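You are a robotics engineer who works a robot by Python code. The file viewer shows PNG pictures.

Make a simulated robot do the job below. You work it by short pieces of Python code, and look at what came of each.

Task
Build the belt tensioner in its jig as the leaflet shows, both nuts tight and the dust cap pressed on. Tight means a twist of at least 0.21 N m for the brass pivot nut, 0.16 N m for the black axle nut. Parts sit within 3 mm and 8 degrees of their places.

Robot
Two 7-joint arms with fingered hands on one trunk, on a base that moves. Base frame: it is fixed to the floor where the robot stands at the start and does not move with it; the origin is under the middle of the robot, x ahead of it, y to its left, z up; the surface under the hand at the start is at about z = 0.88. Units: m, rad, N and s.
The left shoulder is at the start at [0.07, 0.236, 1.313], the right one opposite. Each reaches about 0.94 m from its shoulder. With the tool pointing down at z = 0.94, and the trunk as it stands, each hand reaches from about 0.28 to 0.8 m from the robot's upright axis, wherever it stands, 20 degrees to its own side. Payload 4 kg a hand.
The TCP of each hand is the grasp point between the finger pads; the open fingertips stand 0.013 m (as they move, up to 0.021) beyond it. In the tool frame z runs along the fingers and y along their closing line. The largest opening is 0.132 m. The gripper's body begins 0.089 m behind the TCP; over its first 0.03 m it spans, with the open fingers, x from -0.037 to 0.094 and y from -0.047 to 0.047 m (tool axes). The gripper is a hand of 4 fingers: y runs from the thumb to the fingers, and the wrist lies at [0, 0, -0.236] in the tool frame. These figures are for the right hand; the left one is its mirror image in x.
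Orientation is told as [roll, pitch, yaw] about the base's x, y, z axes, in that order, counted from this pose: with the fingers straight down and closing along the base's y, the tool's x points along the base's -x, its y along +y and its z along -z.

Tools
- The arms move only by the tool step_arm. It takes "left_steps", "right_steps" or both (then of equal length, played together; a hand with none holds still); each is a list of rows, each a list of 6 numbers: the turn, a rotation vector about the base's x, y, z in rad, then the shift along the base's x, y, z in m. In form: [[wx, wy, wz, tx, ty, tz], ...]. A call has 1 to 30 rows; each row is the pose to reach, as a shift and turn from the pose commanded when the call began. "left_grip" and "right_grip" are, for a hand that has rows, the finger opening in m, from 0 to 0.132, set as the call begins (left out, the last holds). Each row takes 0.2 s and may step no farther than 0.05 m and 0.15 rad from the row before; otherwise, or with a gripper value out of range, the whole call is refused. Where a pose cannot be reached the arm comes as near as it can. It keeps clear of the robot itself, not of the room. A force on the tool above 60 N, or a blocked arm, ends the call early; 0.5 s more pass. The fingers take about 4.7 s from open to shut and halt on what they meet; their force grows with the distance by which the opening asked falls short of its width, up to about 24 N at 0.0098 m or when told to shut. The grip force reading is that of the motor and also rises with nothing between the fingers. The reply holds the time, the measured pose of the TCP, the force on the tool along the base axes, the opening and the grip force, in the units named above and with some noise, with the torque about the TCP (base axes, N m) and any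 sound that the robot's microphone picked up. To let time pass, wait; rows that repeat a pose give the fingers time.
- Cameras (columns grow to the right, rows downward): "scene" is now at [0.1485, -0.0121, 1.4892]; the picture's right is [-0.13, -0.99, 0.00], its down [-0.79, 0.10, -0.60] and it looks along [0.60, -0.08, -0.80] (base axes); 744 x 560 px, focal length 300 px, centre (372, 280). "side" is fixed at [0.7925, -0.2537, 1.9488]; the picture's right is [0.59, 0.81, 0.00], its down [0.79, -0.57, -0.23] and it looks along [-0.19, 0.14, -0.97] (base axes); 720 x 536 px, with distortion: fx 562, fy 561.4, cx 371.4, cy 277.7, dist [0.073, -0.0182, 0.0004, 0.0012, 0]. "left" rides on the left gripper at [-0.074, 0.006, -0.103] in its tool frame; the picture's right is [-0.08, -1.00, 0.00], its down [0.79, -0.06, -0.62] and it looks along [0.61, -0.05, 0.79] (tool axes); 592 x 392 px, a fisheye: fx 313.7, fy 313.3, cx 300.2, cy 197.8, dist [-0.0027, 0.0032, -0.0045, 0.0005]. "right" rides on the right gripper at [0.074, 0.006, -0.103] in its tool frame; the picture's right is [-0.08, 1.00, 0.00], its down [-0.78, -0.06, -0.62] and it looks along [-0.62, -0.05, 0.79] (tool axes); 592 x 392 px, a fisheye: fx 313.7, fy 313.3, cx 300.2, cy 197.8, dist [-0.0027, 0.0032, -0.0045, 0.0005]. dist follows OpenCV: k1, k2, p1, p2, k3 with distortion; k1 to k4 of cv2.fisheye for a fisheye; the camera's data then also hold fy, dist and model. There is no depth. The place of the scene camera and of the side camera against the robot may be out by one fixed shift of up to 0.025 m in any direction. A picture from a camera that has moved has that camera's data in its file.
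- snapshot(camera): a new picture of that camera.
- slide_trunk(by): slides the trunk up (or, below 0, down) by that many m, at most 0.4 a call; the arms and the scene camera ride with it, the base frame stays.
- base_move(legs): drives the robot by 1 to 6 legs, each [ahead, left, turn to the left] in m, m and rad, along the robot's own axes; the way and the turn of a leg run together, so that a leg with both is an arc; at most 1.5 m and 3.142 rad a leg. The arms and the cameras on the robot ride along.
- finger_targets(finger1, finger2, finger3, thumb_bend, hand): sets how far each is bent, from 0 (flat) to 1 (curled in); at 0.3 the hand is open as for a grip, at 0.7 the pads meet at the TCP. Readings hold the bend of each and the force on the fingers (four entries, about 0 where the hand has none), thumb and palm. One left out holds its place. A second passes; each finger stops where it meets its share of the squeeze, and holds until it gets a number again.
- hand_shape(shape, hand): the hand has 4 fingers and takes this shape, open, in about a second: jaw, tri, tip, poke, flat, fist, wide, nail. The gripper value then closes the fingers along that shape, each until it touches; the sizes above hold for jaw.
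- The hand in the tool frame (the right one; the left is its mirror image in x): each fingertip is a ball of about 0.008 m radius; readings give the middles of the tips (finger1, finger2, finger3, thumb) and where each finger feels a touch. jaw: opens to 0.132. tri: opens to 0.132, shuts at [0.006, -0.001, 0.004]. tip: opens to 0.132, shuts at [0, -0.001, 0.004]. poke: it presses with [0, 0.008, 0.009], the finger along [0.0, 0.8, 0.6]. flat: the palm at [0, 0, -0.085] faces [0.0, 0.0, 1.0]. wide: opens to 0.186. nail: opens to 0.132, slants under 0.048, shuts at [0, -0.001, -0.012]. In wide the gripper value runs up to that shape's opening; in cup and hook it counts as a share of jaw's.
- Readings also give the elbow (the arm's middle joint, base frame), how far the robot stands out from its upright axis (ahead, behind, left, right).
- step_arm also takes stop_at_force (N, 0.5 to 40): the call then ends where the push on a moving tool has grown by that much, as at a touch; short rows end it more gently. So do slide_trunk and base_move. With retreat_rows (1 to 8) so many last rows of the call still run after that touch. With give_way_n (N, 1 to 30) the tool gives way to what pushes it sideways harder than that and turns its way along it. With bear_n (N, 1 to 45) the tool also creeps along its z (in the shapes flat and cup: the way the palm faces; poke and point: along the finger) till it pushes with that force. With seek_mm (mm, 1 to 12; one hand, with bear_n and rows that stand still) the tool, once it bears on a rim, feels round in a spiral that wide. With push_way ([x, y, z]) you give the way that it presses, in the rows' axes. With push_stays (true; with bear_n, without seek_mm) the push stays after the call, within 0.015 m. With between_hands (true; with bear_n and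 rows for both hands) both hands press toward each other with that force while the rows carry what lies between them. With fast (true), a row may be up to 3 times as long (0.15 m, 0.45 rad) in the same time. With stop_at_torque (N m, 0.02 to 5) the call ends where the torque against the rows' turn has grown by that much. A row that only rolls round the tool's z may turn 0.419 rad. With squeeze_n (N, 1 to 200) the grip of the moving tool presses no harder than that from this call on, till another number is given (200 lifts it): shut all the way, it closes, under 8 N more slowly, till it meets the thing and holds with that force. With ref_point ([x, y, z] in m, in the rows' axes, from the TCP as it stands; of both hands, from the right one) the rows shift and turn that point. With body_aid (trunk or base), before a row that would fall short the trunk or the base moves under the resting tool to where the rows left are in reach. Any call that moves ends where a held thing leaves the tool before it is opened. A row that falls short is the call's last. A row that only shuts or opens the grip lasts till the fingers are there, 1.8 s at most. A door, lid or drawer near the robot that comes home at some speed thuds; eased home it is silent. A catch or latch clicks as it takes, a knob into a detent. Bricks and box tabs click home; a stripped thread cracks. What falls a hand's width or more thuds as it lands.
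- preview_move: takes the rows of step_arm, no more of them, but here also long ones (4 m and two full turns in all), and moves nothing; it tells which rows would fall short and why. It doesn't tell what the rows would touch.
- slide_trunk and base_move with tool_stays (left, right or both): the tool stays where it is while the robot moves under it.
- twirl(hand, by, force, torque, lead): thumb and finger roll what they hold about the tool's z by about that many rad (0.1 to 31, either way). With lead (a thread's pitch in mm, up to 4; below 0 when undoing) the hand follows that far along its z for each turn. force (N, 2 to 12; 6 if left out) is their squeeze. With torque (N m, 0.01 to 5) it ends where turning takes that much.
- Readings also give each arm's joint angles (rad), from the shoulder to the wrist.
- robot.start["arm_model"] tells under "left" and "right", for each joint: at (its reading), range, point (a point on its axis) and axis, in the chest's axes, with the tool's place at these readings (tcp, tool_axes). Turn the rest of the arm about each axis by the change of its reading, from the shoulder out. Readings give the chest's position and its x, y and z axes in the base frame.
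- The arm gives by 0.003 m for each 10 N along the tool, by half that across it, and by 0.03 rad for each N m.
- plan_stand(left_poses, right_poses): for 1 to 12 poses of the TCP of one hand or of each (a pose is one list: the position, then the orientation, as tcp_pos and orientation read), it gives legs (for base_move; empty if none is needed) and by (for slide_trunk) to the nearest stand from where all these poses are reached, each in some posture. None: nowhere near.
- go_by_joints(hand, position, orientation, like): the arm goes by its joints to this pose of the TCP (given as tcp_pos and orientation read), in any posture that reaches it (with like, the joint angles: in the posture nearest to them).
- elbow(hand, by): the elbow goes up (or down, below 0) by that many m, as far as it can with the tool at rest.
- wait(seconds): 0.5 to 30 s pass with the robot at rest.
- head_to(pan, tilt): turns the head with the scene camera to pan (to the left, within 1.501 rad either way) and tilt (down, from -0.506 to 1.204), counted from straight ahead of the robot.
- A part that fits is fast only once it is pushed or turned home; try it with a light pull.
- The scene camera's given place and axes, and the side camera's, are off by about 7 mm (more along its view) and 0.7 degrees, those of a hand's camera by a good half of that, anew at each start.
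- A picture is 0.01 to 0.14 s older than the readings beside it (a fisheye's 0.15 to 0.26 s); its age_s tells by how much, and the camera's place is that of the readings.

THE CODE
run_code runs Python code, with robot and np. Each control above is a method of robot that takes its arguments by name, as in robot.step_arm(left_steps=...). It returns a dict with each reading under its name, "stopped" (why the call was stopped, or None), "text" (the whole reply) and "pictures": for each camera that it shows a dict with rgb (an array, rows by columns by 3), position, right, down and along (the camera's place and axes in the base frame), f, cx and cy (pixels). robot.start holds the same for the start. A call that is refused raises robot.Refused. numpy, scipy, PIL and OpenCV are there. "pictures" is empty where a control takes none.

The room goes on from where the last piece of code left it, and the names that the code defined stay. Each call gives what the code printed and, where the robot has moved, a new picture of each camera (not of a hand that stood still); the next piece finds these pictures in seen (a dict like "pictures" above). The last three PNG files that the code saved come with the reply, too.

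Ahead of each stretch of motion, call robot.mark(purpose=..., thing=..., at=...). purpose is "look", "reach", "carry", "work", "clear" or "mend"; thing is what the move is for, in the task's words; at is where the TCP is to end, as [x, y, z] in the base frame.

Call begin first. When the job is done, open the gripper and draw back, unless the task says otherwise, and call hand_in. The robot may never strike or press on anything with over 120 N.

Request:
begin()

```text
The code runs in /workdir/runs/start0.
time_s: 0.0
left_tcp_pos: [0.4567, 0.1643, 1.1601]
left_orientation: [0.0, 0.001, -0.002]
left_contact_force: [-0.3, 0.2, -0.4]
left_wrist_torque: [-0.01, -0.01, 0.03]
left_finger_gap: 0.132
left_gripper_force: 0.1
left_shape: jaw
left_bend: [0.3, 0.3, 0.3, 0.3]
left_finger forces: [0.0, 0.1, 0.1, 0.0, 0.0, 0.0]
left_fingertips: [[-0.0226, 0.0737, 0.005], [-0.0003, 0.0742, 0.0052], [0.0229, 0.0743, 0.0048], [-0.0002, -0.0752, 0.0041]]
left_joint angles: [2.314, 0.613, -1.99, 2.053, -1.328, 0.541, -1.765]
left_elbow: [0.3007, 0.4118, 1.5056]
right_tcp_pos: [0.4469, -0.1907, 1.2247]
right_orientation: [0.001, 0.001, 0.0]
right_contact_force: [-0.8, -0.7, 0.7]
right_wrist_torque: [0.02, -0.02, 0.0]
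right_finger_gap: 0.1319
right_gripper_force: 0.1
right_shape: jaw
right_bend: [0.3, 0.3, 0.3, 0.3]
right_finger forces: [0.0, 0.0, 0.1, 0.1, 0.0, 0.0]
right_fingertips: [[0.0228, 0.0739, 0.005], [0.0, 0.0742, 0.0053], [-0.0238, 0.0736, 0.005], [-0.0004, -0.0744, 0.0038]]
right_joint angles: [-0.501, 2.555, 0.911, 2.047, -1.208, 0.759, 1.307]
right_elbow: [0.2321, -0.4088, 1.5685]
trunk travel left (down, up): [-0.792, 0.148]
robot x, y, heading: [-0.0027, -0.0001, -0.002]
stands out: [0.557, 0.288, 0.488, 0.487]
chest position: [0.0045, -0.0006, 1.3127]
chest axes: [[1.0, 0.0, -0.0031], [0.0, 1.0, 0.0], [0.0031, 0.0, 1.0]]
head pan, tilt: [-0.127, 0.92]
at 0 s; pictures: scene, right, left, side
```

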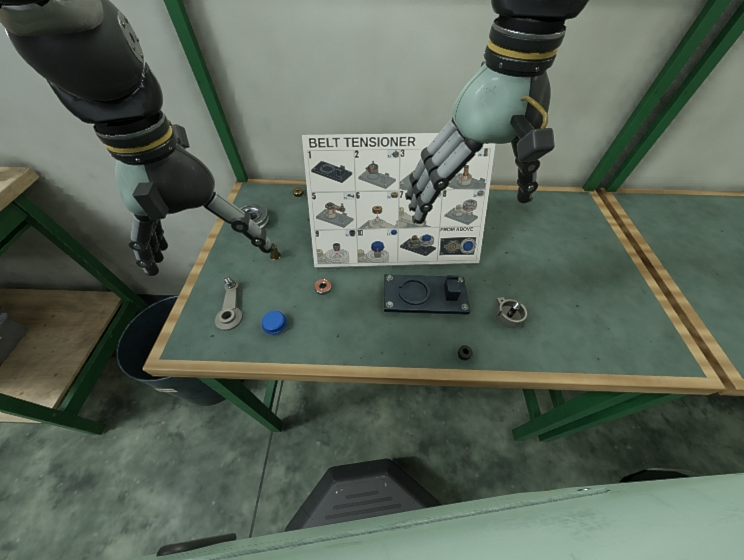

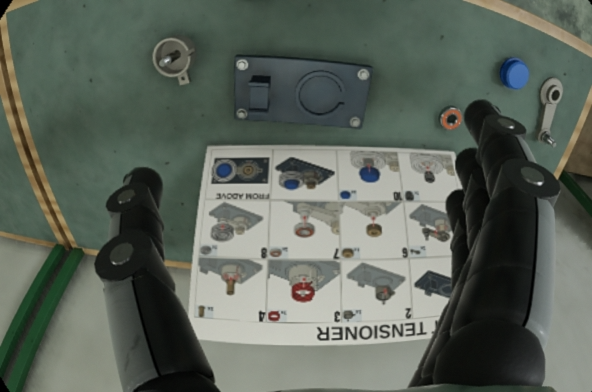

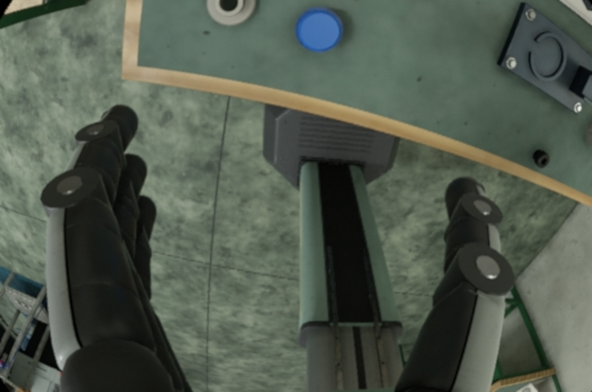

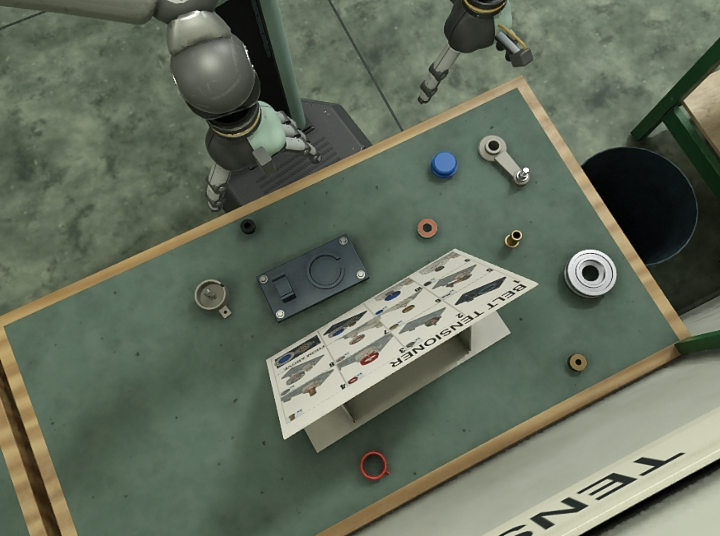

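```python
import numpy as np, cv2, os
from PIL import Image
print(os.getcwd())
S=robot.start
print(S.keys())
P=S['pictures']
for k,p in P.items():
    print(k,{a:(b if a!='rgb' else b.shape) for a,b in p.items()})
def crop(p,box,s,name,rot=0):
    im=Image.fromarray(p['rgb'] if isinstance(p,dict) else p).crop(box)
    im=im.resize((int(im.width*s),int(im.height*s)),Image.LANCZOS)
    if rot: im=im.rotate(rot,expand=True)
    im.save(name)
crop(P['scene'],(290,120,510,280),6,'a.png')
crop(P['right'],(180,130,470,360),5,'b.png',180)
print(S['arm_model'])
```

```text
/workdir/runs/start0
dict_keys(['stopped', 'text', 'time_s', 'left_tcp_pos', 'left_orientation', 'left_contact_force', 'left_wrist_torque', 'left_finger_gap', 'left_gripper_force', 'left_shape', 'left_bend', 'left_finger forces', 'left_fingertips', 'left_joint angles', 'left_elbow', 'right_tcp_pos', 'right_orientation', 'right_contact_force', 'right_wrist_torque', 'right_finger_gap', 'right_gripper_force', 'right_shape', 'right_bend', 'right_finger forces', 'right_fingertips', 'right_joint angles', 'right_elbow', 'trunk travel left (down, up)', 'robot x, y, heading', 'stands out', 'chest position', 'chest axes', 'head pan, tilt', 'pictures', 'arm_model'])
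scene {'position': array([ 0.1485, -0.0121,  1.4892]), 'right': array([-1.269e-01, -9.919e-01,  4.000e-04]), 'down': array([-0.7905,  0.1009, -0.6041]), 'along': array([ 0.5992, -0.0769, -0.7969]), 'f': 300.4, 'cx': 372.0, 'cy': 280.0, 'age_s': 0.028, 'rgb': (560, 744, 3)}
right {'position': array([ 0.372 , -0.1853,  1.3255]), 'right': array([ 0.0774,  0.997 , -0.001 ]), 'down': array([ 0.7862, -0.0604,  0.615 ]), 'along': array([ 0.6131, -0.0485, -0.7885]), 'f': 313.7, 'cx': 300.2, 'cy': 197.8, 'fy': 313.3, 'dist': array([-0.0027,  0.0032, -0.0045,  0.0005]), 'model': 'fisheye', 'age_s': 0.194, 'rgb': (392, 592, 3)}
left {'position': array([0.5312, 0.1697, 1.2643]), 'right': array([ 0.0781, -0.997 ,  0.    ]), 'down': array([-0.7835, -0.0613,  0.6184]), 'along': array([-0.6165, -0.0483, -0.7859]), 'f': 313.7, 'cx': 300.2, 'cy': 197.8, 'fy': 313.3, 'dist': array([-0.0027,  0.0032, -0.0045,  0.0005]), 'model': 'fisheye', 'age_s': 0.227, 'rgb': (392, 592, 3)}
side {'position': array([ 0.7925, -0.2537,  1.9488]), 'right': array([0.5865, 0.81  , 0.    ]), 'down': array([ 0.7878, -0.5704, -0.2323]), 'along': array([-0.1881,  0.1362, -0.9727]), 'f': 562.0, 'cx': 371.4, 'cy': 277.7, 'fy': 561.4, 'dist': array([ 0.073 , -0.0182,  0.0004,  0.0012,  0.    ]), 'model': 'radial', 'age_s': 0.06, 'rgb': (536, 720, 3)}
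{'left': {'at': [2.31518, 0.61348, -1.99002, 2.05198, -1.32732, 0.54192, -1.76366], 'range': [[-1.15192, 2.96706], [-0.40143, 2.56563], [-2.56563, 2.56563], [0.03491, 2.51327], [-1.46608, 1.46608], [-2.00713, 2.00713], [-3.00197, 3.00197]], 'point': [[0.0659, 0.1623, 0.0005], [0.0659, 0.2355, 0.0005], [0.1284, 0.2955, 0.0584], [0.295, 0.4121, 0.1954], [0.4081, 0.1571, 0.1543], [0.4481, 0.1649, 0.0873], [0.4484, 0.1649, 0.0323]], 'axis': [[0.0, -1.0, 0.0], [-0.6798, 0.0, 0.7334], [-0.5997, -0.5757, -0.5558], [0.4491, 0.3328, -0.8292], [-0.8381, -0.1647, -0.52], [-0.1923, 0.9813, -0.0009], [-0.005, 0.0, 1.0]], 'slides': [False, False, False, False, False, False, False], 'tcp': [0.4493, 0.1649, -0.1491], 'tool_axes': [[-1.0, -0.0005, -0.005], [-0.0005, 1.0, 0.0], [0.005, 0.0, -1.0]]}, 'right': {'at': [-0.50161, 2.55534, 0.91124, 2.04745, -1.20794, 0.75939, 1.30673], 'range': [[-1.15192, 2.96706], [-0.40143, 2.56563], [-2.56563, 2.56563], [0.03491, 2.51327], [-1.46608, 1.46608], [-2.00713, 2.00713], [-3.00197, 3.00197]], 'point': [[0.0659, -0.1622, 0.0005], [0.0659, -0.2355, 0.0005], [0.1074, -0.2931, 0.0767], [0.2277, -0.407, 0.2575], [0.3844, -0.1779, 0.2078], [0.4368, -0.192, 0.1511], [0.4371, -0.192, 0.0961]], 'axis': [[0.0, -1.0, 0.0], [-0.8783, 0.0, 0.4781], [0.3983, -0.5532, 0.7316], [-0.532, 0.5105, 0.6756], [0.6968, -0.1895, 0.6918], [0.261, 0.9653, 0.0015], [0.0048, 0.0002, -1.0]], 'slides': [False, False, False, False, False, False, False], 'tcp': [0.438, -0.192, -0.0852], 'tool_axes': [[-1.0, 0.0001, -0.0048], [0.0001, 1.0, 0.0002], [0.0048, 0.0002, -1.0]]}}
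at 0 s; pictures: a.png, b.png
```

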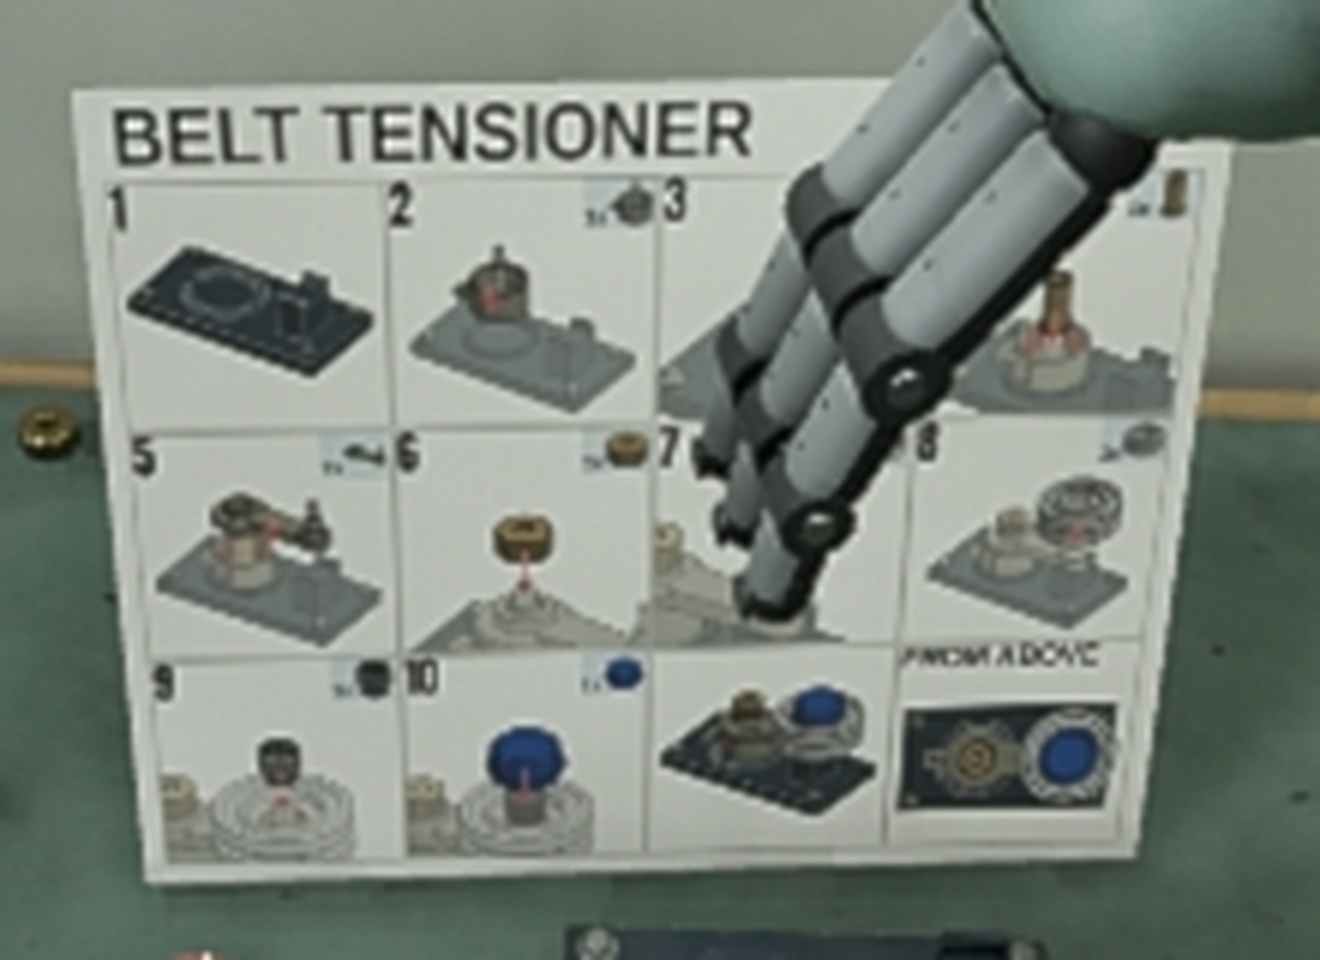

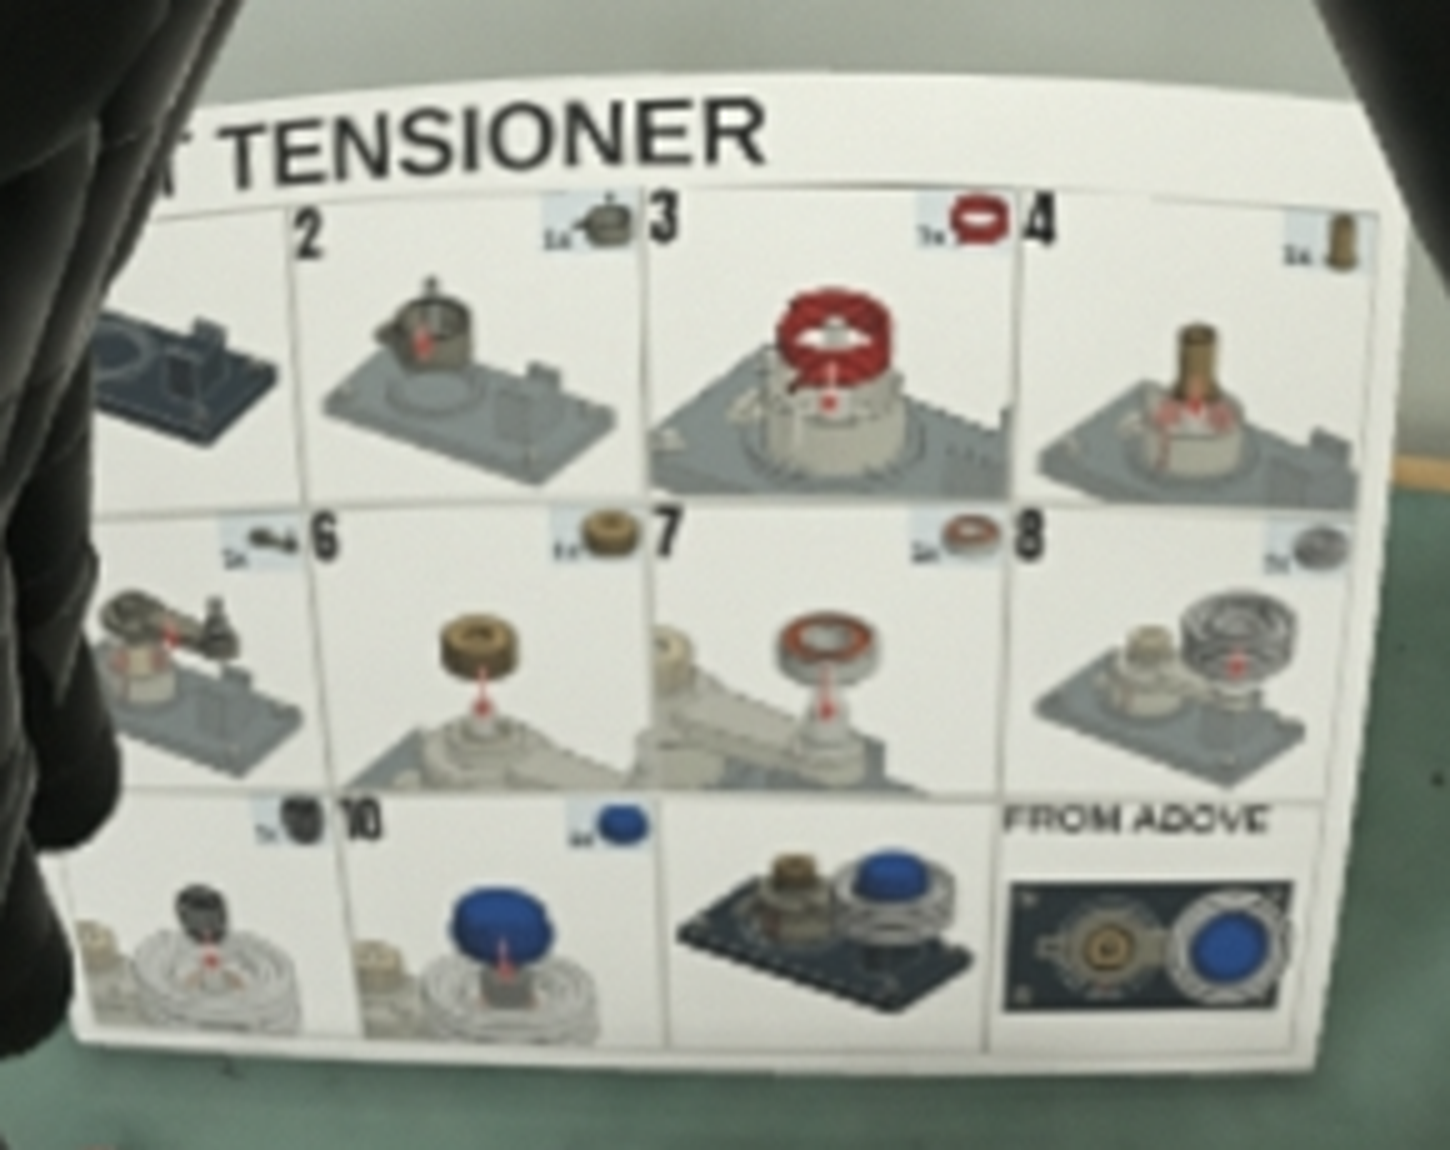

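```python
import time
def snap(cam,n=1):
    acc=None
    for i in range(n):
        r=robot.snapshot(camera=cam)
        p=r['pictures'][cam]
        acc=p['rgb'].astype(float) if acc is None else acc+p['rgb']
    p=dict(p); p['rgb']=np.clip(acc/n+0.5,0,255).astype(np.uint8)
    p['r']={k:v for k,v in r.items() if k!='pictures'}
    return p
t=time.time()
A0={c:snap(c,6) for c in ['scene','side','left','right']}
print(time.time()-t, A0['side']['r'])
crop(A0['side'],(400,110,640,390),5,'a.png')
crop(A0['side'],(170,200,410,350),6,'b.png')
crop(A0['right'],(130,20,390,140),6,'c.png',180)
```

```text
21.19127583503723 {'stopped': None, 'text': 'taken', 'taken': ''}
at 0 s; pictures: a.png, b.png, c.png
```

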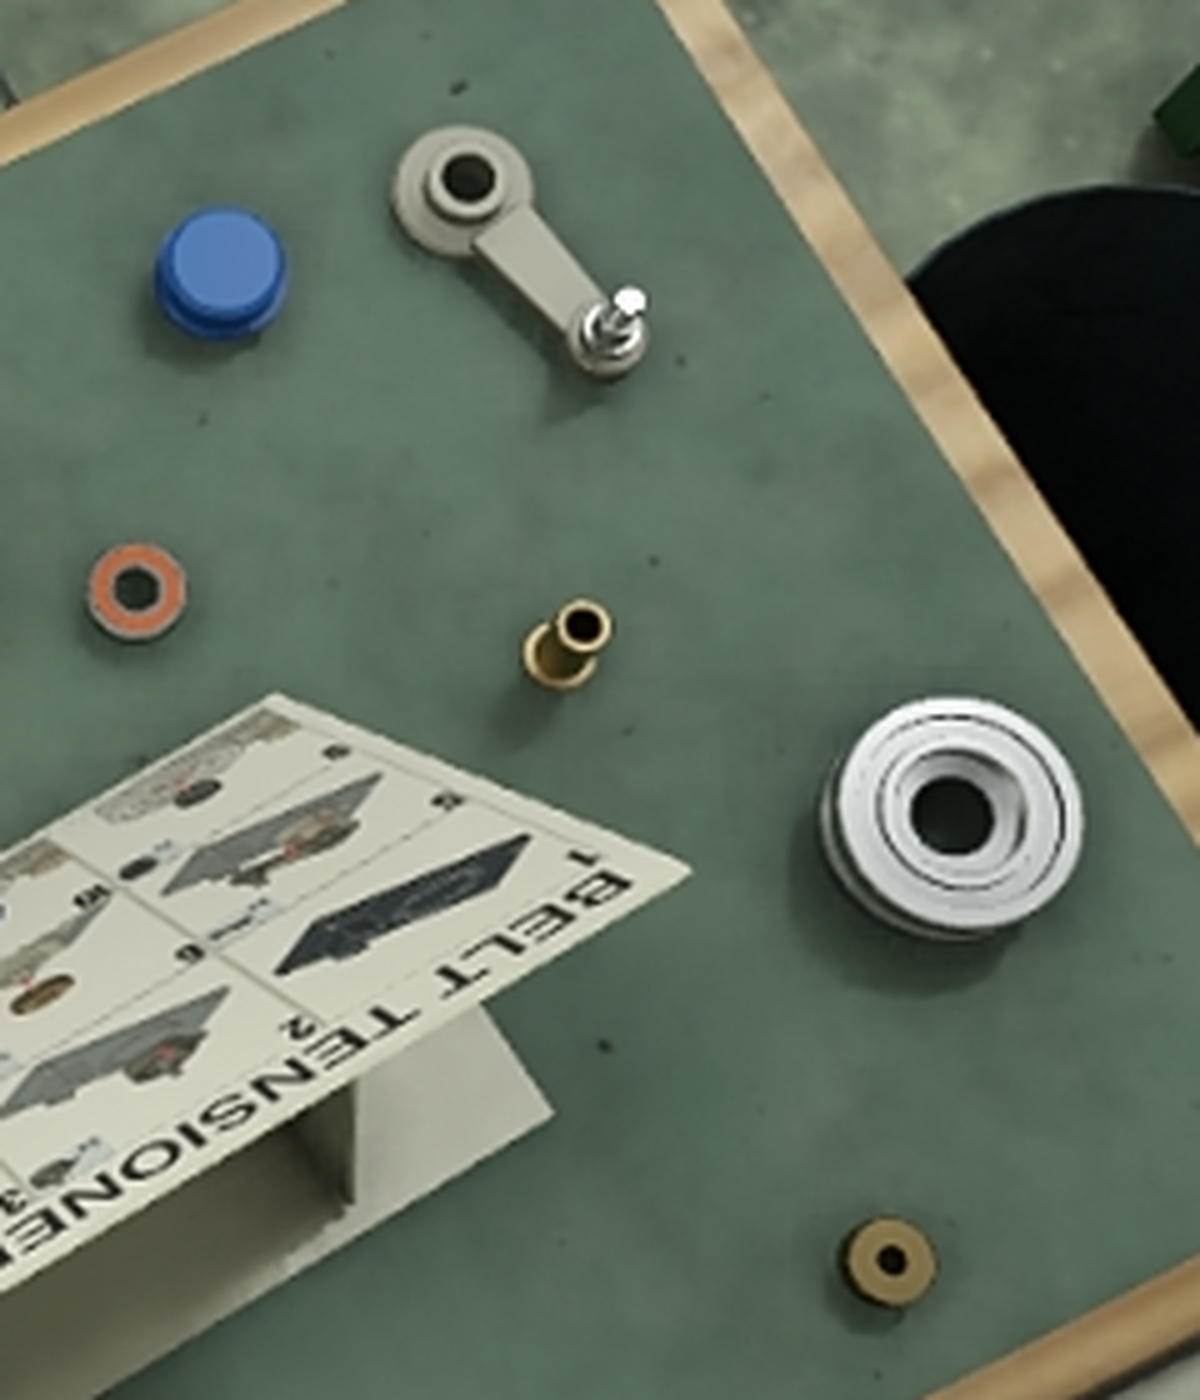

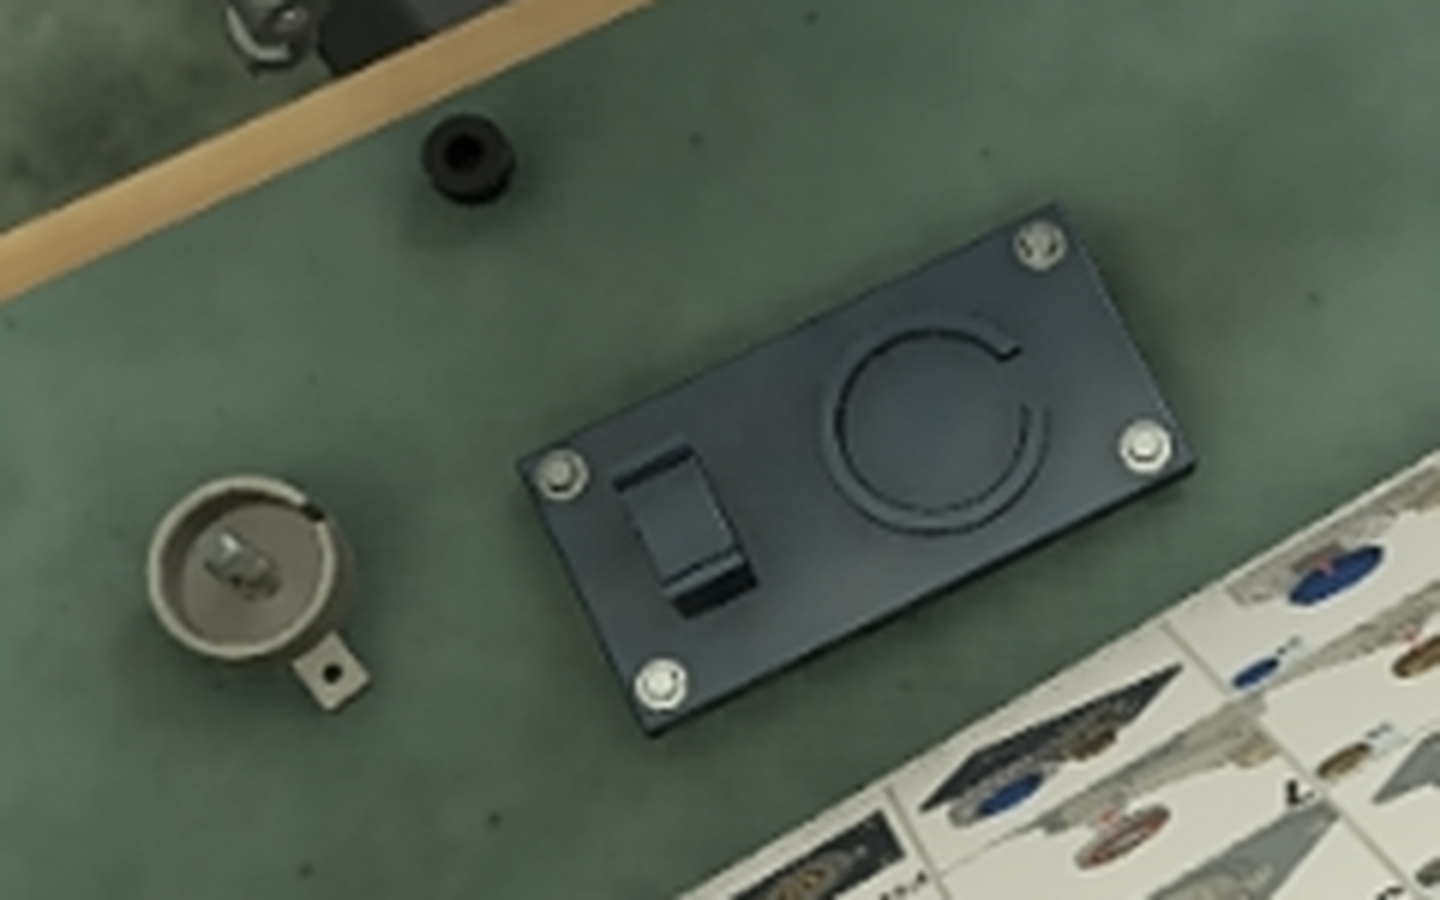

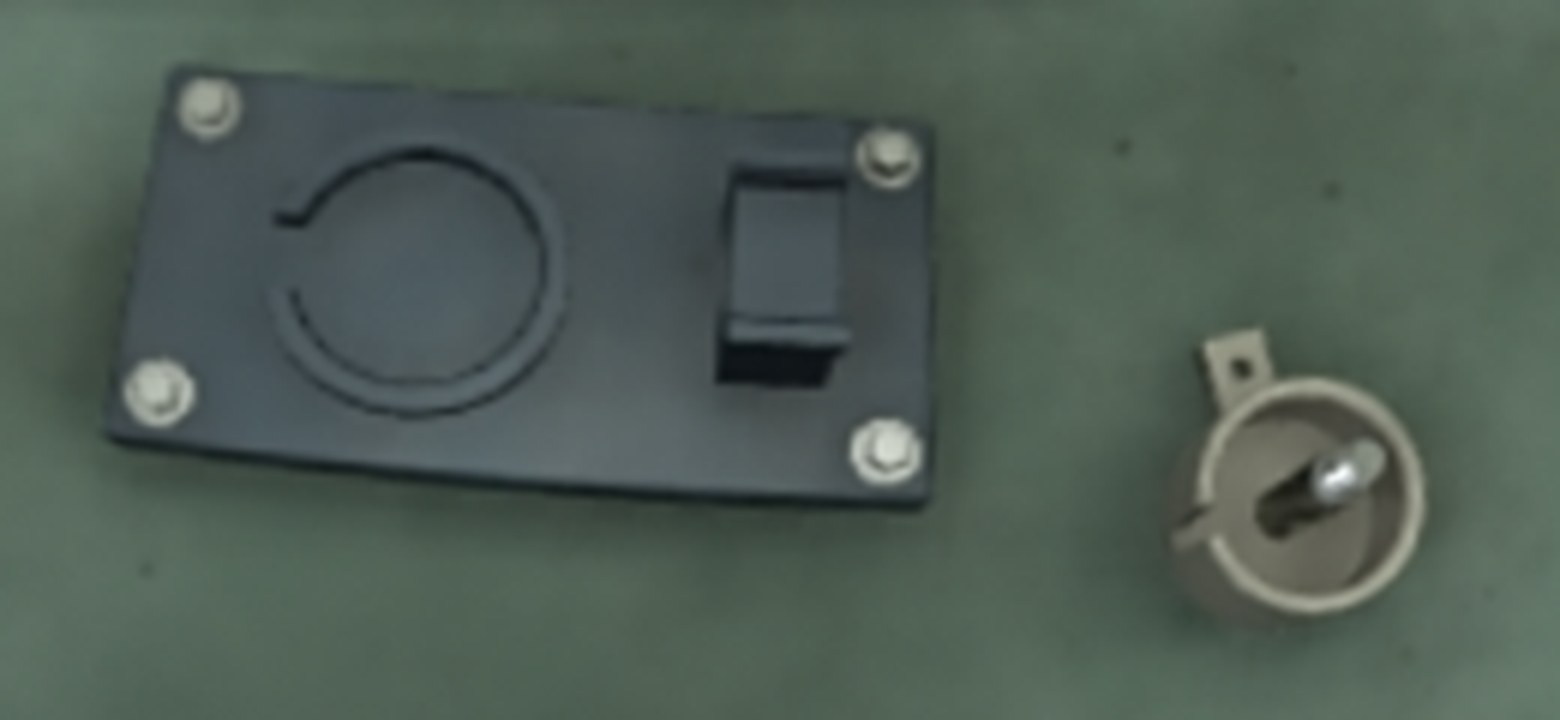

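```python
crop(A0['side'],(345,440,405,490),16,'a.png')
crop(A0['scene'],(195,175,355,345),8,'b.png')
crop(A0['scene'],(370,260,545,375),8,'c.png')
```

```text
at 0 s; pictures: a.png, b.png, c.png
```

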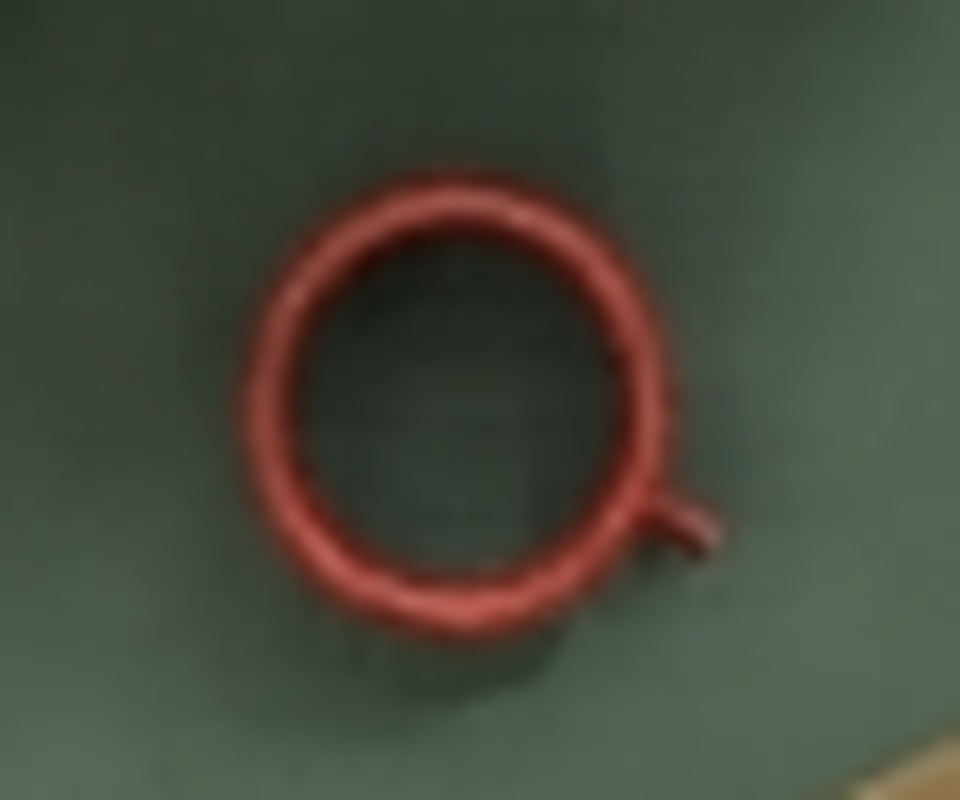

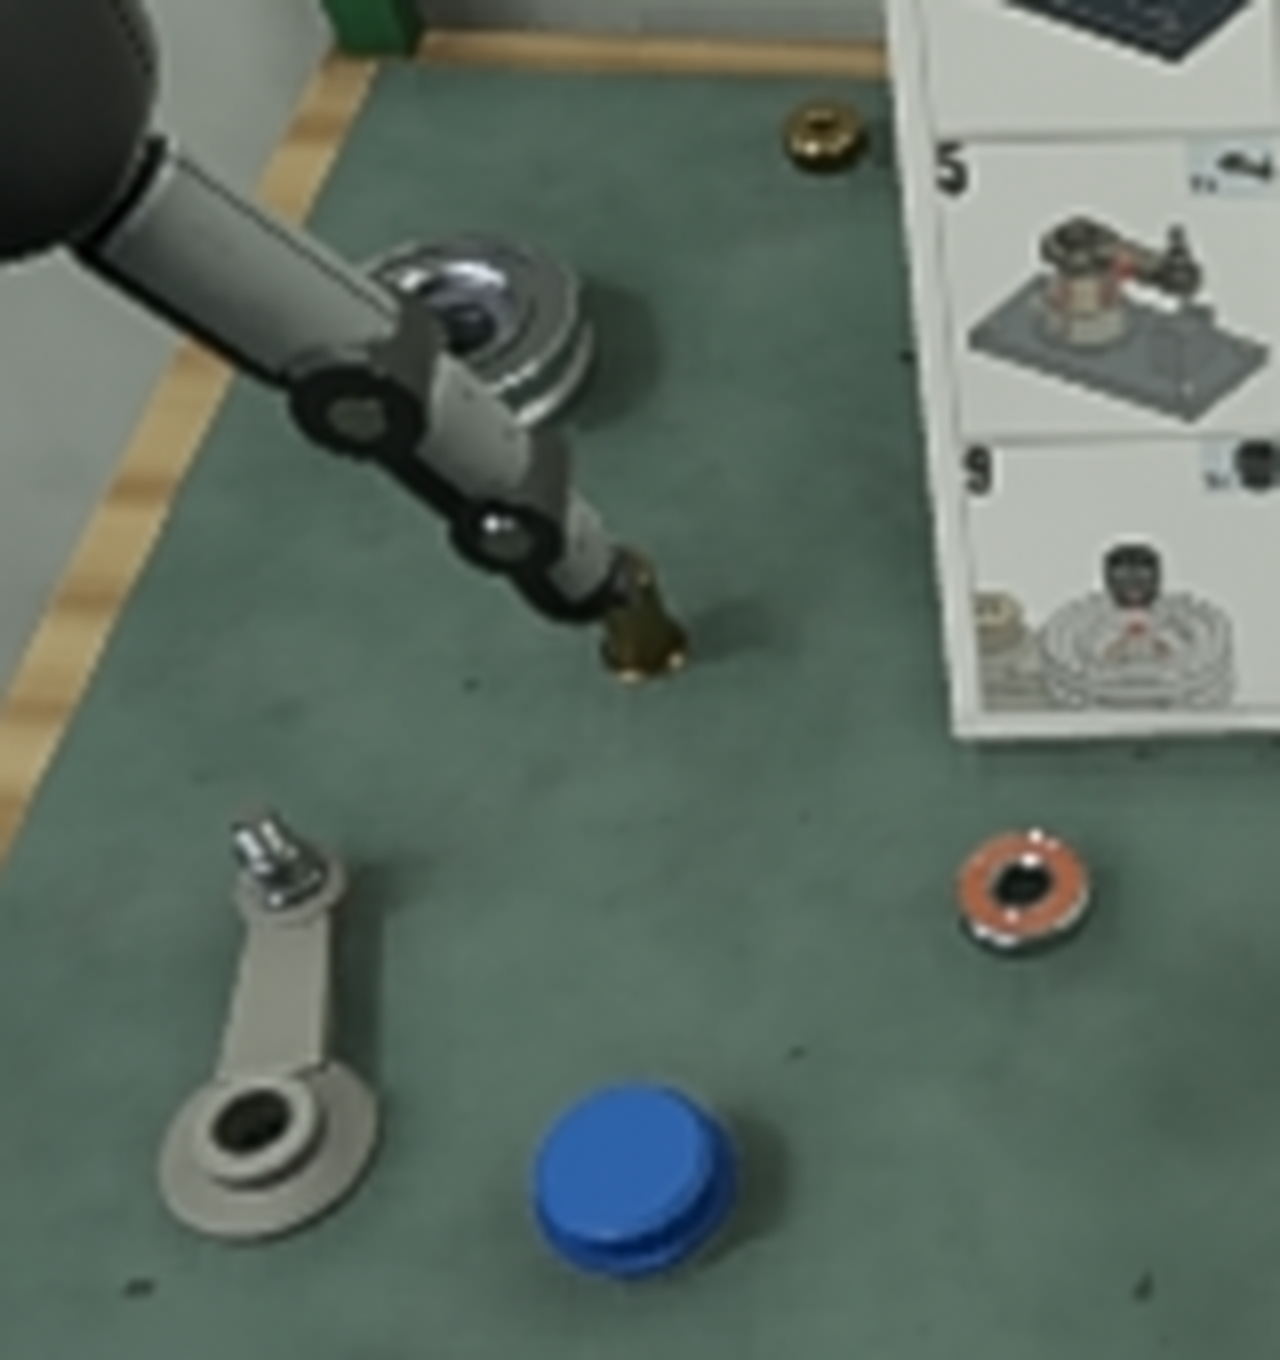

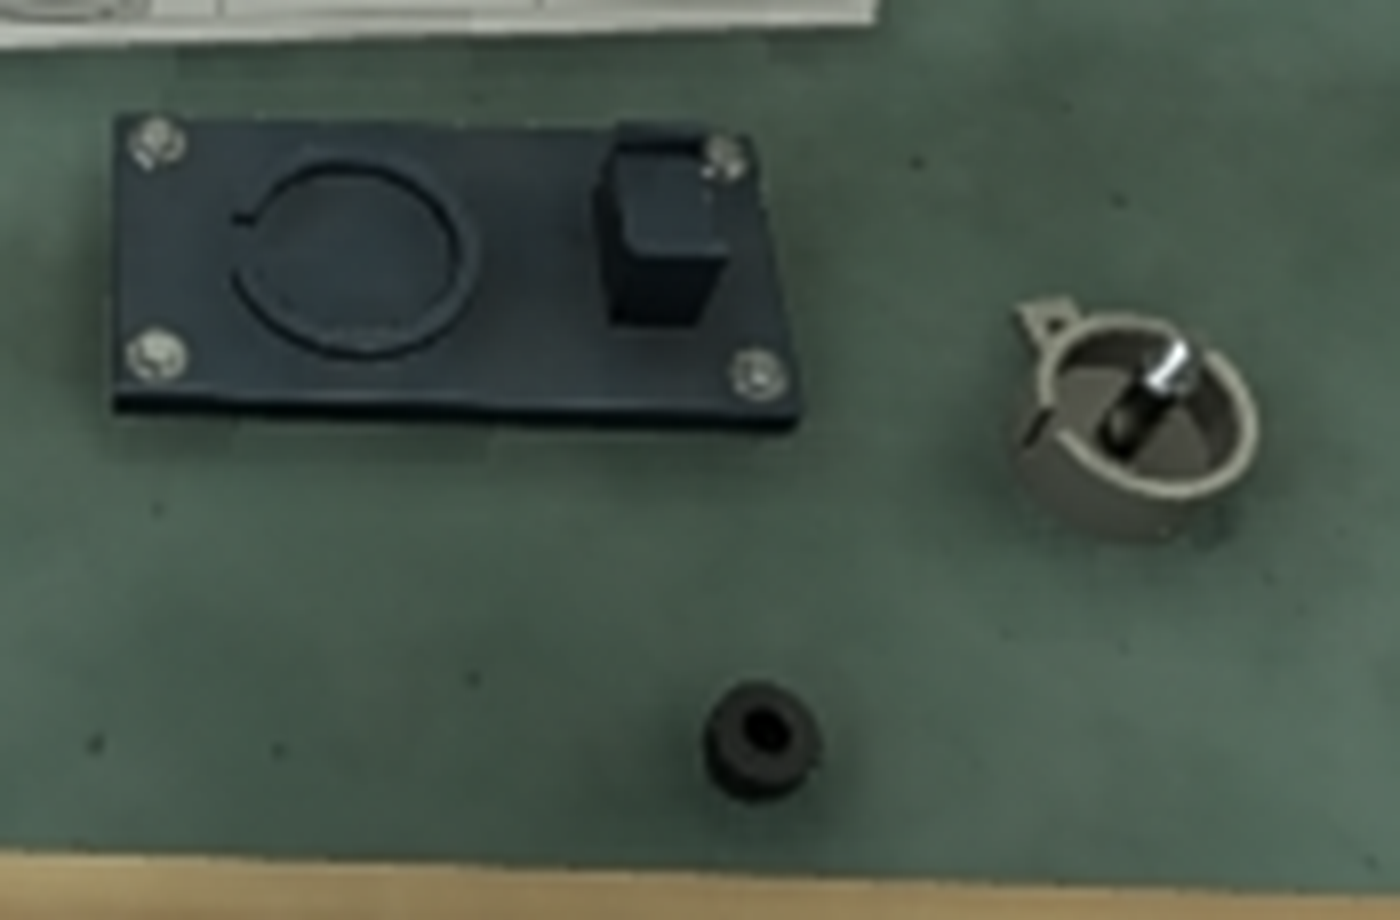

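```python
from scipy.spatial.transform import Rotation as Rot
from scipy.optimize import least_squares
np.set_printoptions(precision=4,suppress=True,linewidth=160)
def camR(p):
    M=np.array([p['right'],p['down'],p['along']]).T
    u,s,vt=np.linalg.svd(M); return u@vt
def proj(p,X):
    X=np.atleast_2d(np.asarray(X,float))
    c=(X-p['position'])@camR(p)
    fy=p.get('fy',p['f']); m=p.get('model')
    if m=='fisheye':
        r=np.hypot(c[:,0],c[:,1]); th=np.arctan2(r,c[:,2]); k=p['dist']
        td=th*(1+k[0]*th**2+k[1]*th**4+k[2]*th**6+k[3]*th**8)
        s=td/np.maximum(r,1e-12); x=c[:,0]*s; y=c[:,1]*s
    else:
        x=c[:,0]/c[:,2]; y=c[:,1]/c[:,2]
        if m=='radial':
            k1,k2,p1,p2,k3=p['dist']; r2=x*x+y*y; g=1+k1*r2+k2*r2**2+k3*r2**3
            x,y=x*g+2*p1*x*y+p2*(r2+2*x*x), y*g+p1*(r2+2*y*y)+2*p2*x*y
    return np.stack([x*p['f']+p['cx'],y*fy+p['cy']],1)
def ray(p,uv):
    uv=np.atleast_2d(np.asarray(uv,float)); fy=p.get('fy',p['f']); m=p.get('model')
    x=(uv[:,0]-p['cx'])/p['f']; y=(uv[:,1]-p['cy'])/fy
    if m=='fisheye':
        td=np.hypot(x,y); th=td.copy(); k=p['dist']
        for i in range(10): th=td/(1+k[0]*th**2+k[1]*th**4+k[2]*th**6+k[3]*th**8)
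        s=np.sin(th)/np.maximum(td,1e-12); d=np.stack([x*s,y*s,np.cos(th)],1)
    else:
        if m=='radial':
            k1,k2,p1,p2,k3=p['dist']; x0,y0=x.copy(),y.copy()
            for i in range(12):
                r2=x*x+y*y; g=1+k1*r2+k2*r2**2+k3*r2**3
                x,y=(x0-2*p1*x*y-p2*(r2+2*x*x))/g,(y0-p1*(r2+2*y*y)-2*p2*x*y)/g
        d=np.stack([x,y,np.ones_like(x)],1); d/=np.linalg.norm(d,axis=1)[:,None]
    return d@camR(p).T
def onz(p,uv,z):
    d=ray(p,uv); t=(z-p['position'][2])/d[:,2]
    return np.squeeze(p['position']+d*t[:,None])
def tri(obs):
    A=np.zeros((3,3)); b=np.zeros(3)
    for p,uv in obs:
        d=ray(p,uv)[0]; M=np.eye(3)-np.outer(d,d); A+=M; b+=M@p['position']
    X=np.linalg.solve(A,b)
    return X,[np.round(proj(p,X)[0]-uv,1) for p,uv in obs]
def c2(box0,s,x,y): return np.array([box0[0]+x/s,box0[1]+y/s])
sd=lambda x,y:c2((170,200),6,x,y)
sa=lambda x,y:c2((400,110),5,x,y)
rt=lambda x,y:np.array([390-x/6,140-y/6])
sc=lambda x,y:c2((370,260),8,x,y)
sb=lambda x,y:c2((195,175),8,x,y)
F={'bFL':dict(side=sd(1145,446),right=rt(208,104),scene=sc(156,141)),
'bNL':dict(side=sd(1040,244),right=rt(158,392),scene=sc(156,354)),
'bFR':dict(side=sd(661,684),right=rt(888,156),scene=sc(722,157)),
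'bNR':dict(side=sd(561,473),right=rt(885,450),scene=sc(758,374)),
'ear':dict(side=sd(332,673),right=rt(1242,369),scene=sc(1055,323)),
'spot1':dict(side=sd(494,820),right=rt(1122,147),scene=sc(917,162)),
'spot2':dict(side=sd(986,153),right=rt(147,570),scene=sc(157,508)),
'spot3':dict(side=sd(306,869),right=rt(1331,189),scene=sc(1120,200)),
'blk':dict(side=sd(463,152),scene=sc(765,730)),
'bear':dict(side=sa(137,590),scene=sb(1023,884)),
'hub':dict(side=sa(469,178),scene=sb(251,1119)),
'brass':dict(side=sa(891,1260),scene=sb(822,126)),
'cap':dict(side=sa(225,260),scene=sb(622,1162)),
'spot4':dict(side=sa(459,88),scene=sb(139,1287)),
'spot5':dict(side=sa(604,1046),scene=sb(908,356)),
'lfTL':dict(side=sa(692,870),scene=(290+72/6,120+90/6)),
'lfBL':dict(side=sa(277,692),scene=sb(955,738)),
}
for k,o in F.items():
    print(k,*tri([(A0[c],uv) for c,uv in o.items()]))
print('spring',onz(A0['side'],(345+458/16,440+405/16),0.9))
print('pulley',onz(A0['side'],sa(958,814),0.905))
print('bush',onz(A0['side'],sa(560,655),0.883))
print('leaf TR',onz(A0['side'],(283,439),1.13))
```

```text
bFL [ 0.5738 -0.1168  0.9101] [array([ 1.4, -1.4]), array([2.3, 6.5]), array([3.1, 3.6])]
bNL [ 0.4995 -0.1051  0.9109] [array([ 1.4, -1.5]), array([2.7, 6.3]), array([3.6, 3.4])]
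bFR [ 0.5472 -0.2828  0.9102] [array([ 1.6, -1.8]), array([0.7, 6.7]), array([2.5, 3.4])]
bNR [ 0.4728 -0.2703  0.9113] [array([ 1.9, -1.9]), array([0.6, 6. ]), array([2.9, 2.9])]
ear [ 0.4823 -0.3634  0.9032] [array([ 2., -2.]), array([-0.1,  6.5]), array([2.5, 3.3])]
spot1 [ 0.5488 -0.349   0.894 ] [array([ 1.9, -1.8]), array([0.2, 6.5]), array([2.3, 3.5])]
spot2 [ 0.4595 -0.0996  0.8966] [array([ 1.3, -1.5]), array([2.8, 5.8]), array([3.7, 3.1])]
spot3 [ 0.5277 -0.4043  0.8943] [array([ 1.9, -1.7]), array([-0.4,  6. ]), array([1.9, 3.2])]
blk [ 0.3723 -0.2371  0.9188] [array([ 3. , -0.3]), array([2.8, 0.6])]
bear [0.5767 0.0433 0.9147] [array([ 3.1, -1.6]), array([2.8, 0.5])]
hub [0.5176 0.2509 0.9233] [array([ 3. , -2.6]), array([3.8, 0.4])]
brass [0.9381 0.1069 0.9227] [array([ 3.9, -2.2]), array([2.6, 0.7])]
cap [0.49   0.1505 0.9256] [array([ 2.9, -2.1]), array([3.3, 0.5])]
spot4 [0.4796 0.2801 0.9064] [array([ 2.9, -2.6]), array([3.8, 0.3])]
spot5 [0.8193 0.0774 0.9095] [array([ 3.4, -1.9]), array([2.5, 0.6])]
lfTL [0.7879 0.0488 1.1669] [array([ 3.9, -2.5]), array([3., 1.])]
lfBL [0.6399 0.0633 0.9095] [array([ 3. , -1.7]), array([2.6, 0.5])]
spring [ 0.8677 -0.3034  0.9   ]
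pulley [0.827  0.2354 0.905 ]
bush [0.6885 0.1635 0.883 ]
leaf TR [ 0.7491 -0.3743  1.13  ]
at 0 s; pictures: none, as the robot has not moved
```

```python
for i in range(4):
    p=robot.snapshot(camera='right')['pictures']['right']; print(p['position'],p['along'],p['right'],p['age_s'])
for i in range(2):
    p=robot.snapshot(camera='left')['pictures']['left']; print(p['position'],p['along'],p['right'],p['age_s'])
print([m for m in dir(robot) if not m.startswith('_')])
r=robot.plan_stand(right_poses=[[0.87,-0.30,0.9,0,0,0],[0.53,-0.165,0.93,0,0,0]]); print(r)
r=robot.plan_stand(left_poses=[[0.95,0.11,0.9,0,0,0],[0.53,-0.165,0.93,0,0,0],[0.83,0.235,0.9,0,0,0]]); print(r)
r=robot.plan_stand(right_poses=[[0.87,-0.30,0.9,0,0,0],[0.53,-0.165,0.93,0,0,0],[0.372,-0.237,0.9,0,0,0]],left_poses=[[0.95,0.11,0.9,0,0,0],[0.515,-0.25,0.96,0,0,0],[0.83,0.235,0.9,0,0,0]]); print(r)
crop(A0['right'],(0,0,592,392),2.5,'a.png')
crop(A0['side'],(0,0,720,536),2,'b.png')
crop(A0['scene'],(0,0,744,560),2,'c.png')
```

```text
[ 0.372  -0.1853  1.3255] [ 0.6131 -0.0485 -0.7885] [ 0.0774  0.997  -0.001 ] 0.194
[ 0.372  -0.1853  1.3255] [ 0.6131 -0.0485 -0.7885] [ 0.0774  0.997  -0.001 ] 0.194
[ 0.372  -0.1853  1.3255] [ 0.6131 -0.0485 -0.7885] [ 0.0774  0.997  -0.001 ] 0.194
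[ 0.372  -0.1853  1.3255] [ 0.6131 -0.0485 -0.7885] [ 0.0774  0.997  -0.001 ] 0.194
[0.5312 0.1697 1.2643] [-0.6165 -0.0483 -0.7859] [ 0.0781 -0.997   0.    ] 0.227
[0.5312 0.1697 1.2643] [-0.6165 -0.0483 -0.7859] [ 0.0781 -0.997   0.    ] 0.227
['Refused', 'start']
{'stopped': None, 'text': 'legs: [[0.3, -0.15, 0.0]]\nby: 0.0', 'legs': [[0.3, -0.15, 0.0]], 'by': 0.0, 'pictures': {}}
{'stopped': None, 'text': 'legs: [[0.3, 0.0, 0.0], [0.0, 0.0, -0.262]]\nby: 0.0', 'legs': [[0.3, 0.0, 0.0], [0.0, 0.0, -0.262]], 'by': 0.0, 'pictures': {}}
{'stopped': None, 'text': 'legs: [[0.3, -0.15, 0.0]]\nby: 0.1', 'legs': [[0.3, -0.15, 0.0]], 'by': 0.1, 'pictures': {}}
at 0 s; pictures: scene, side, a.png, b.png, c.png
```

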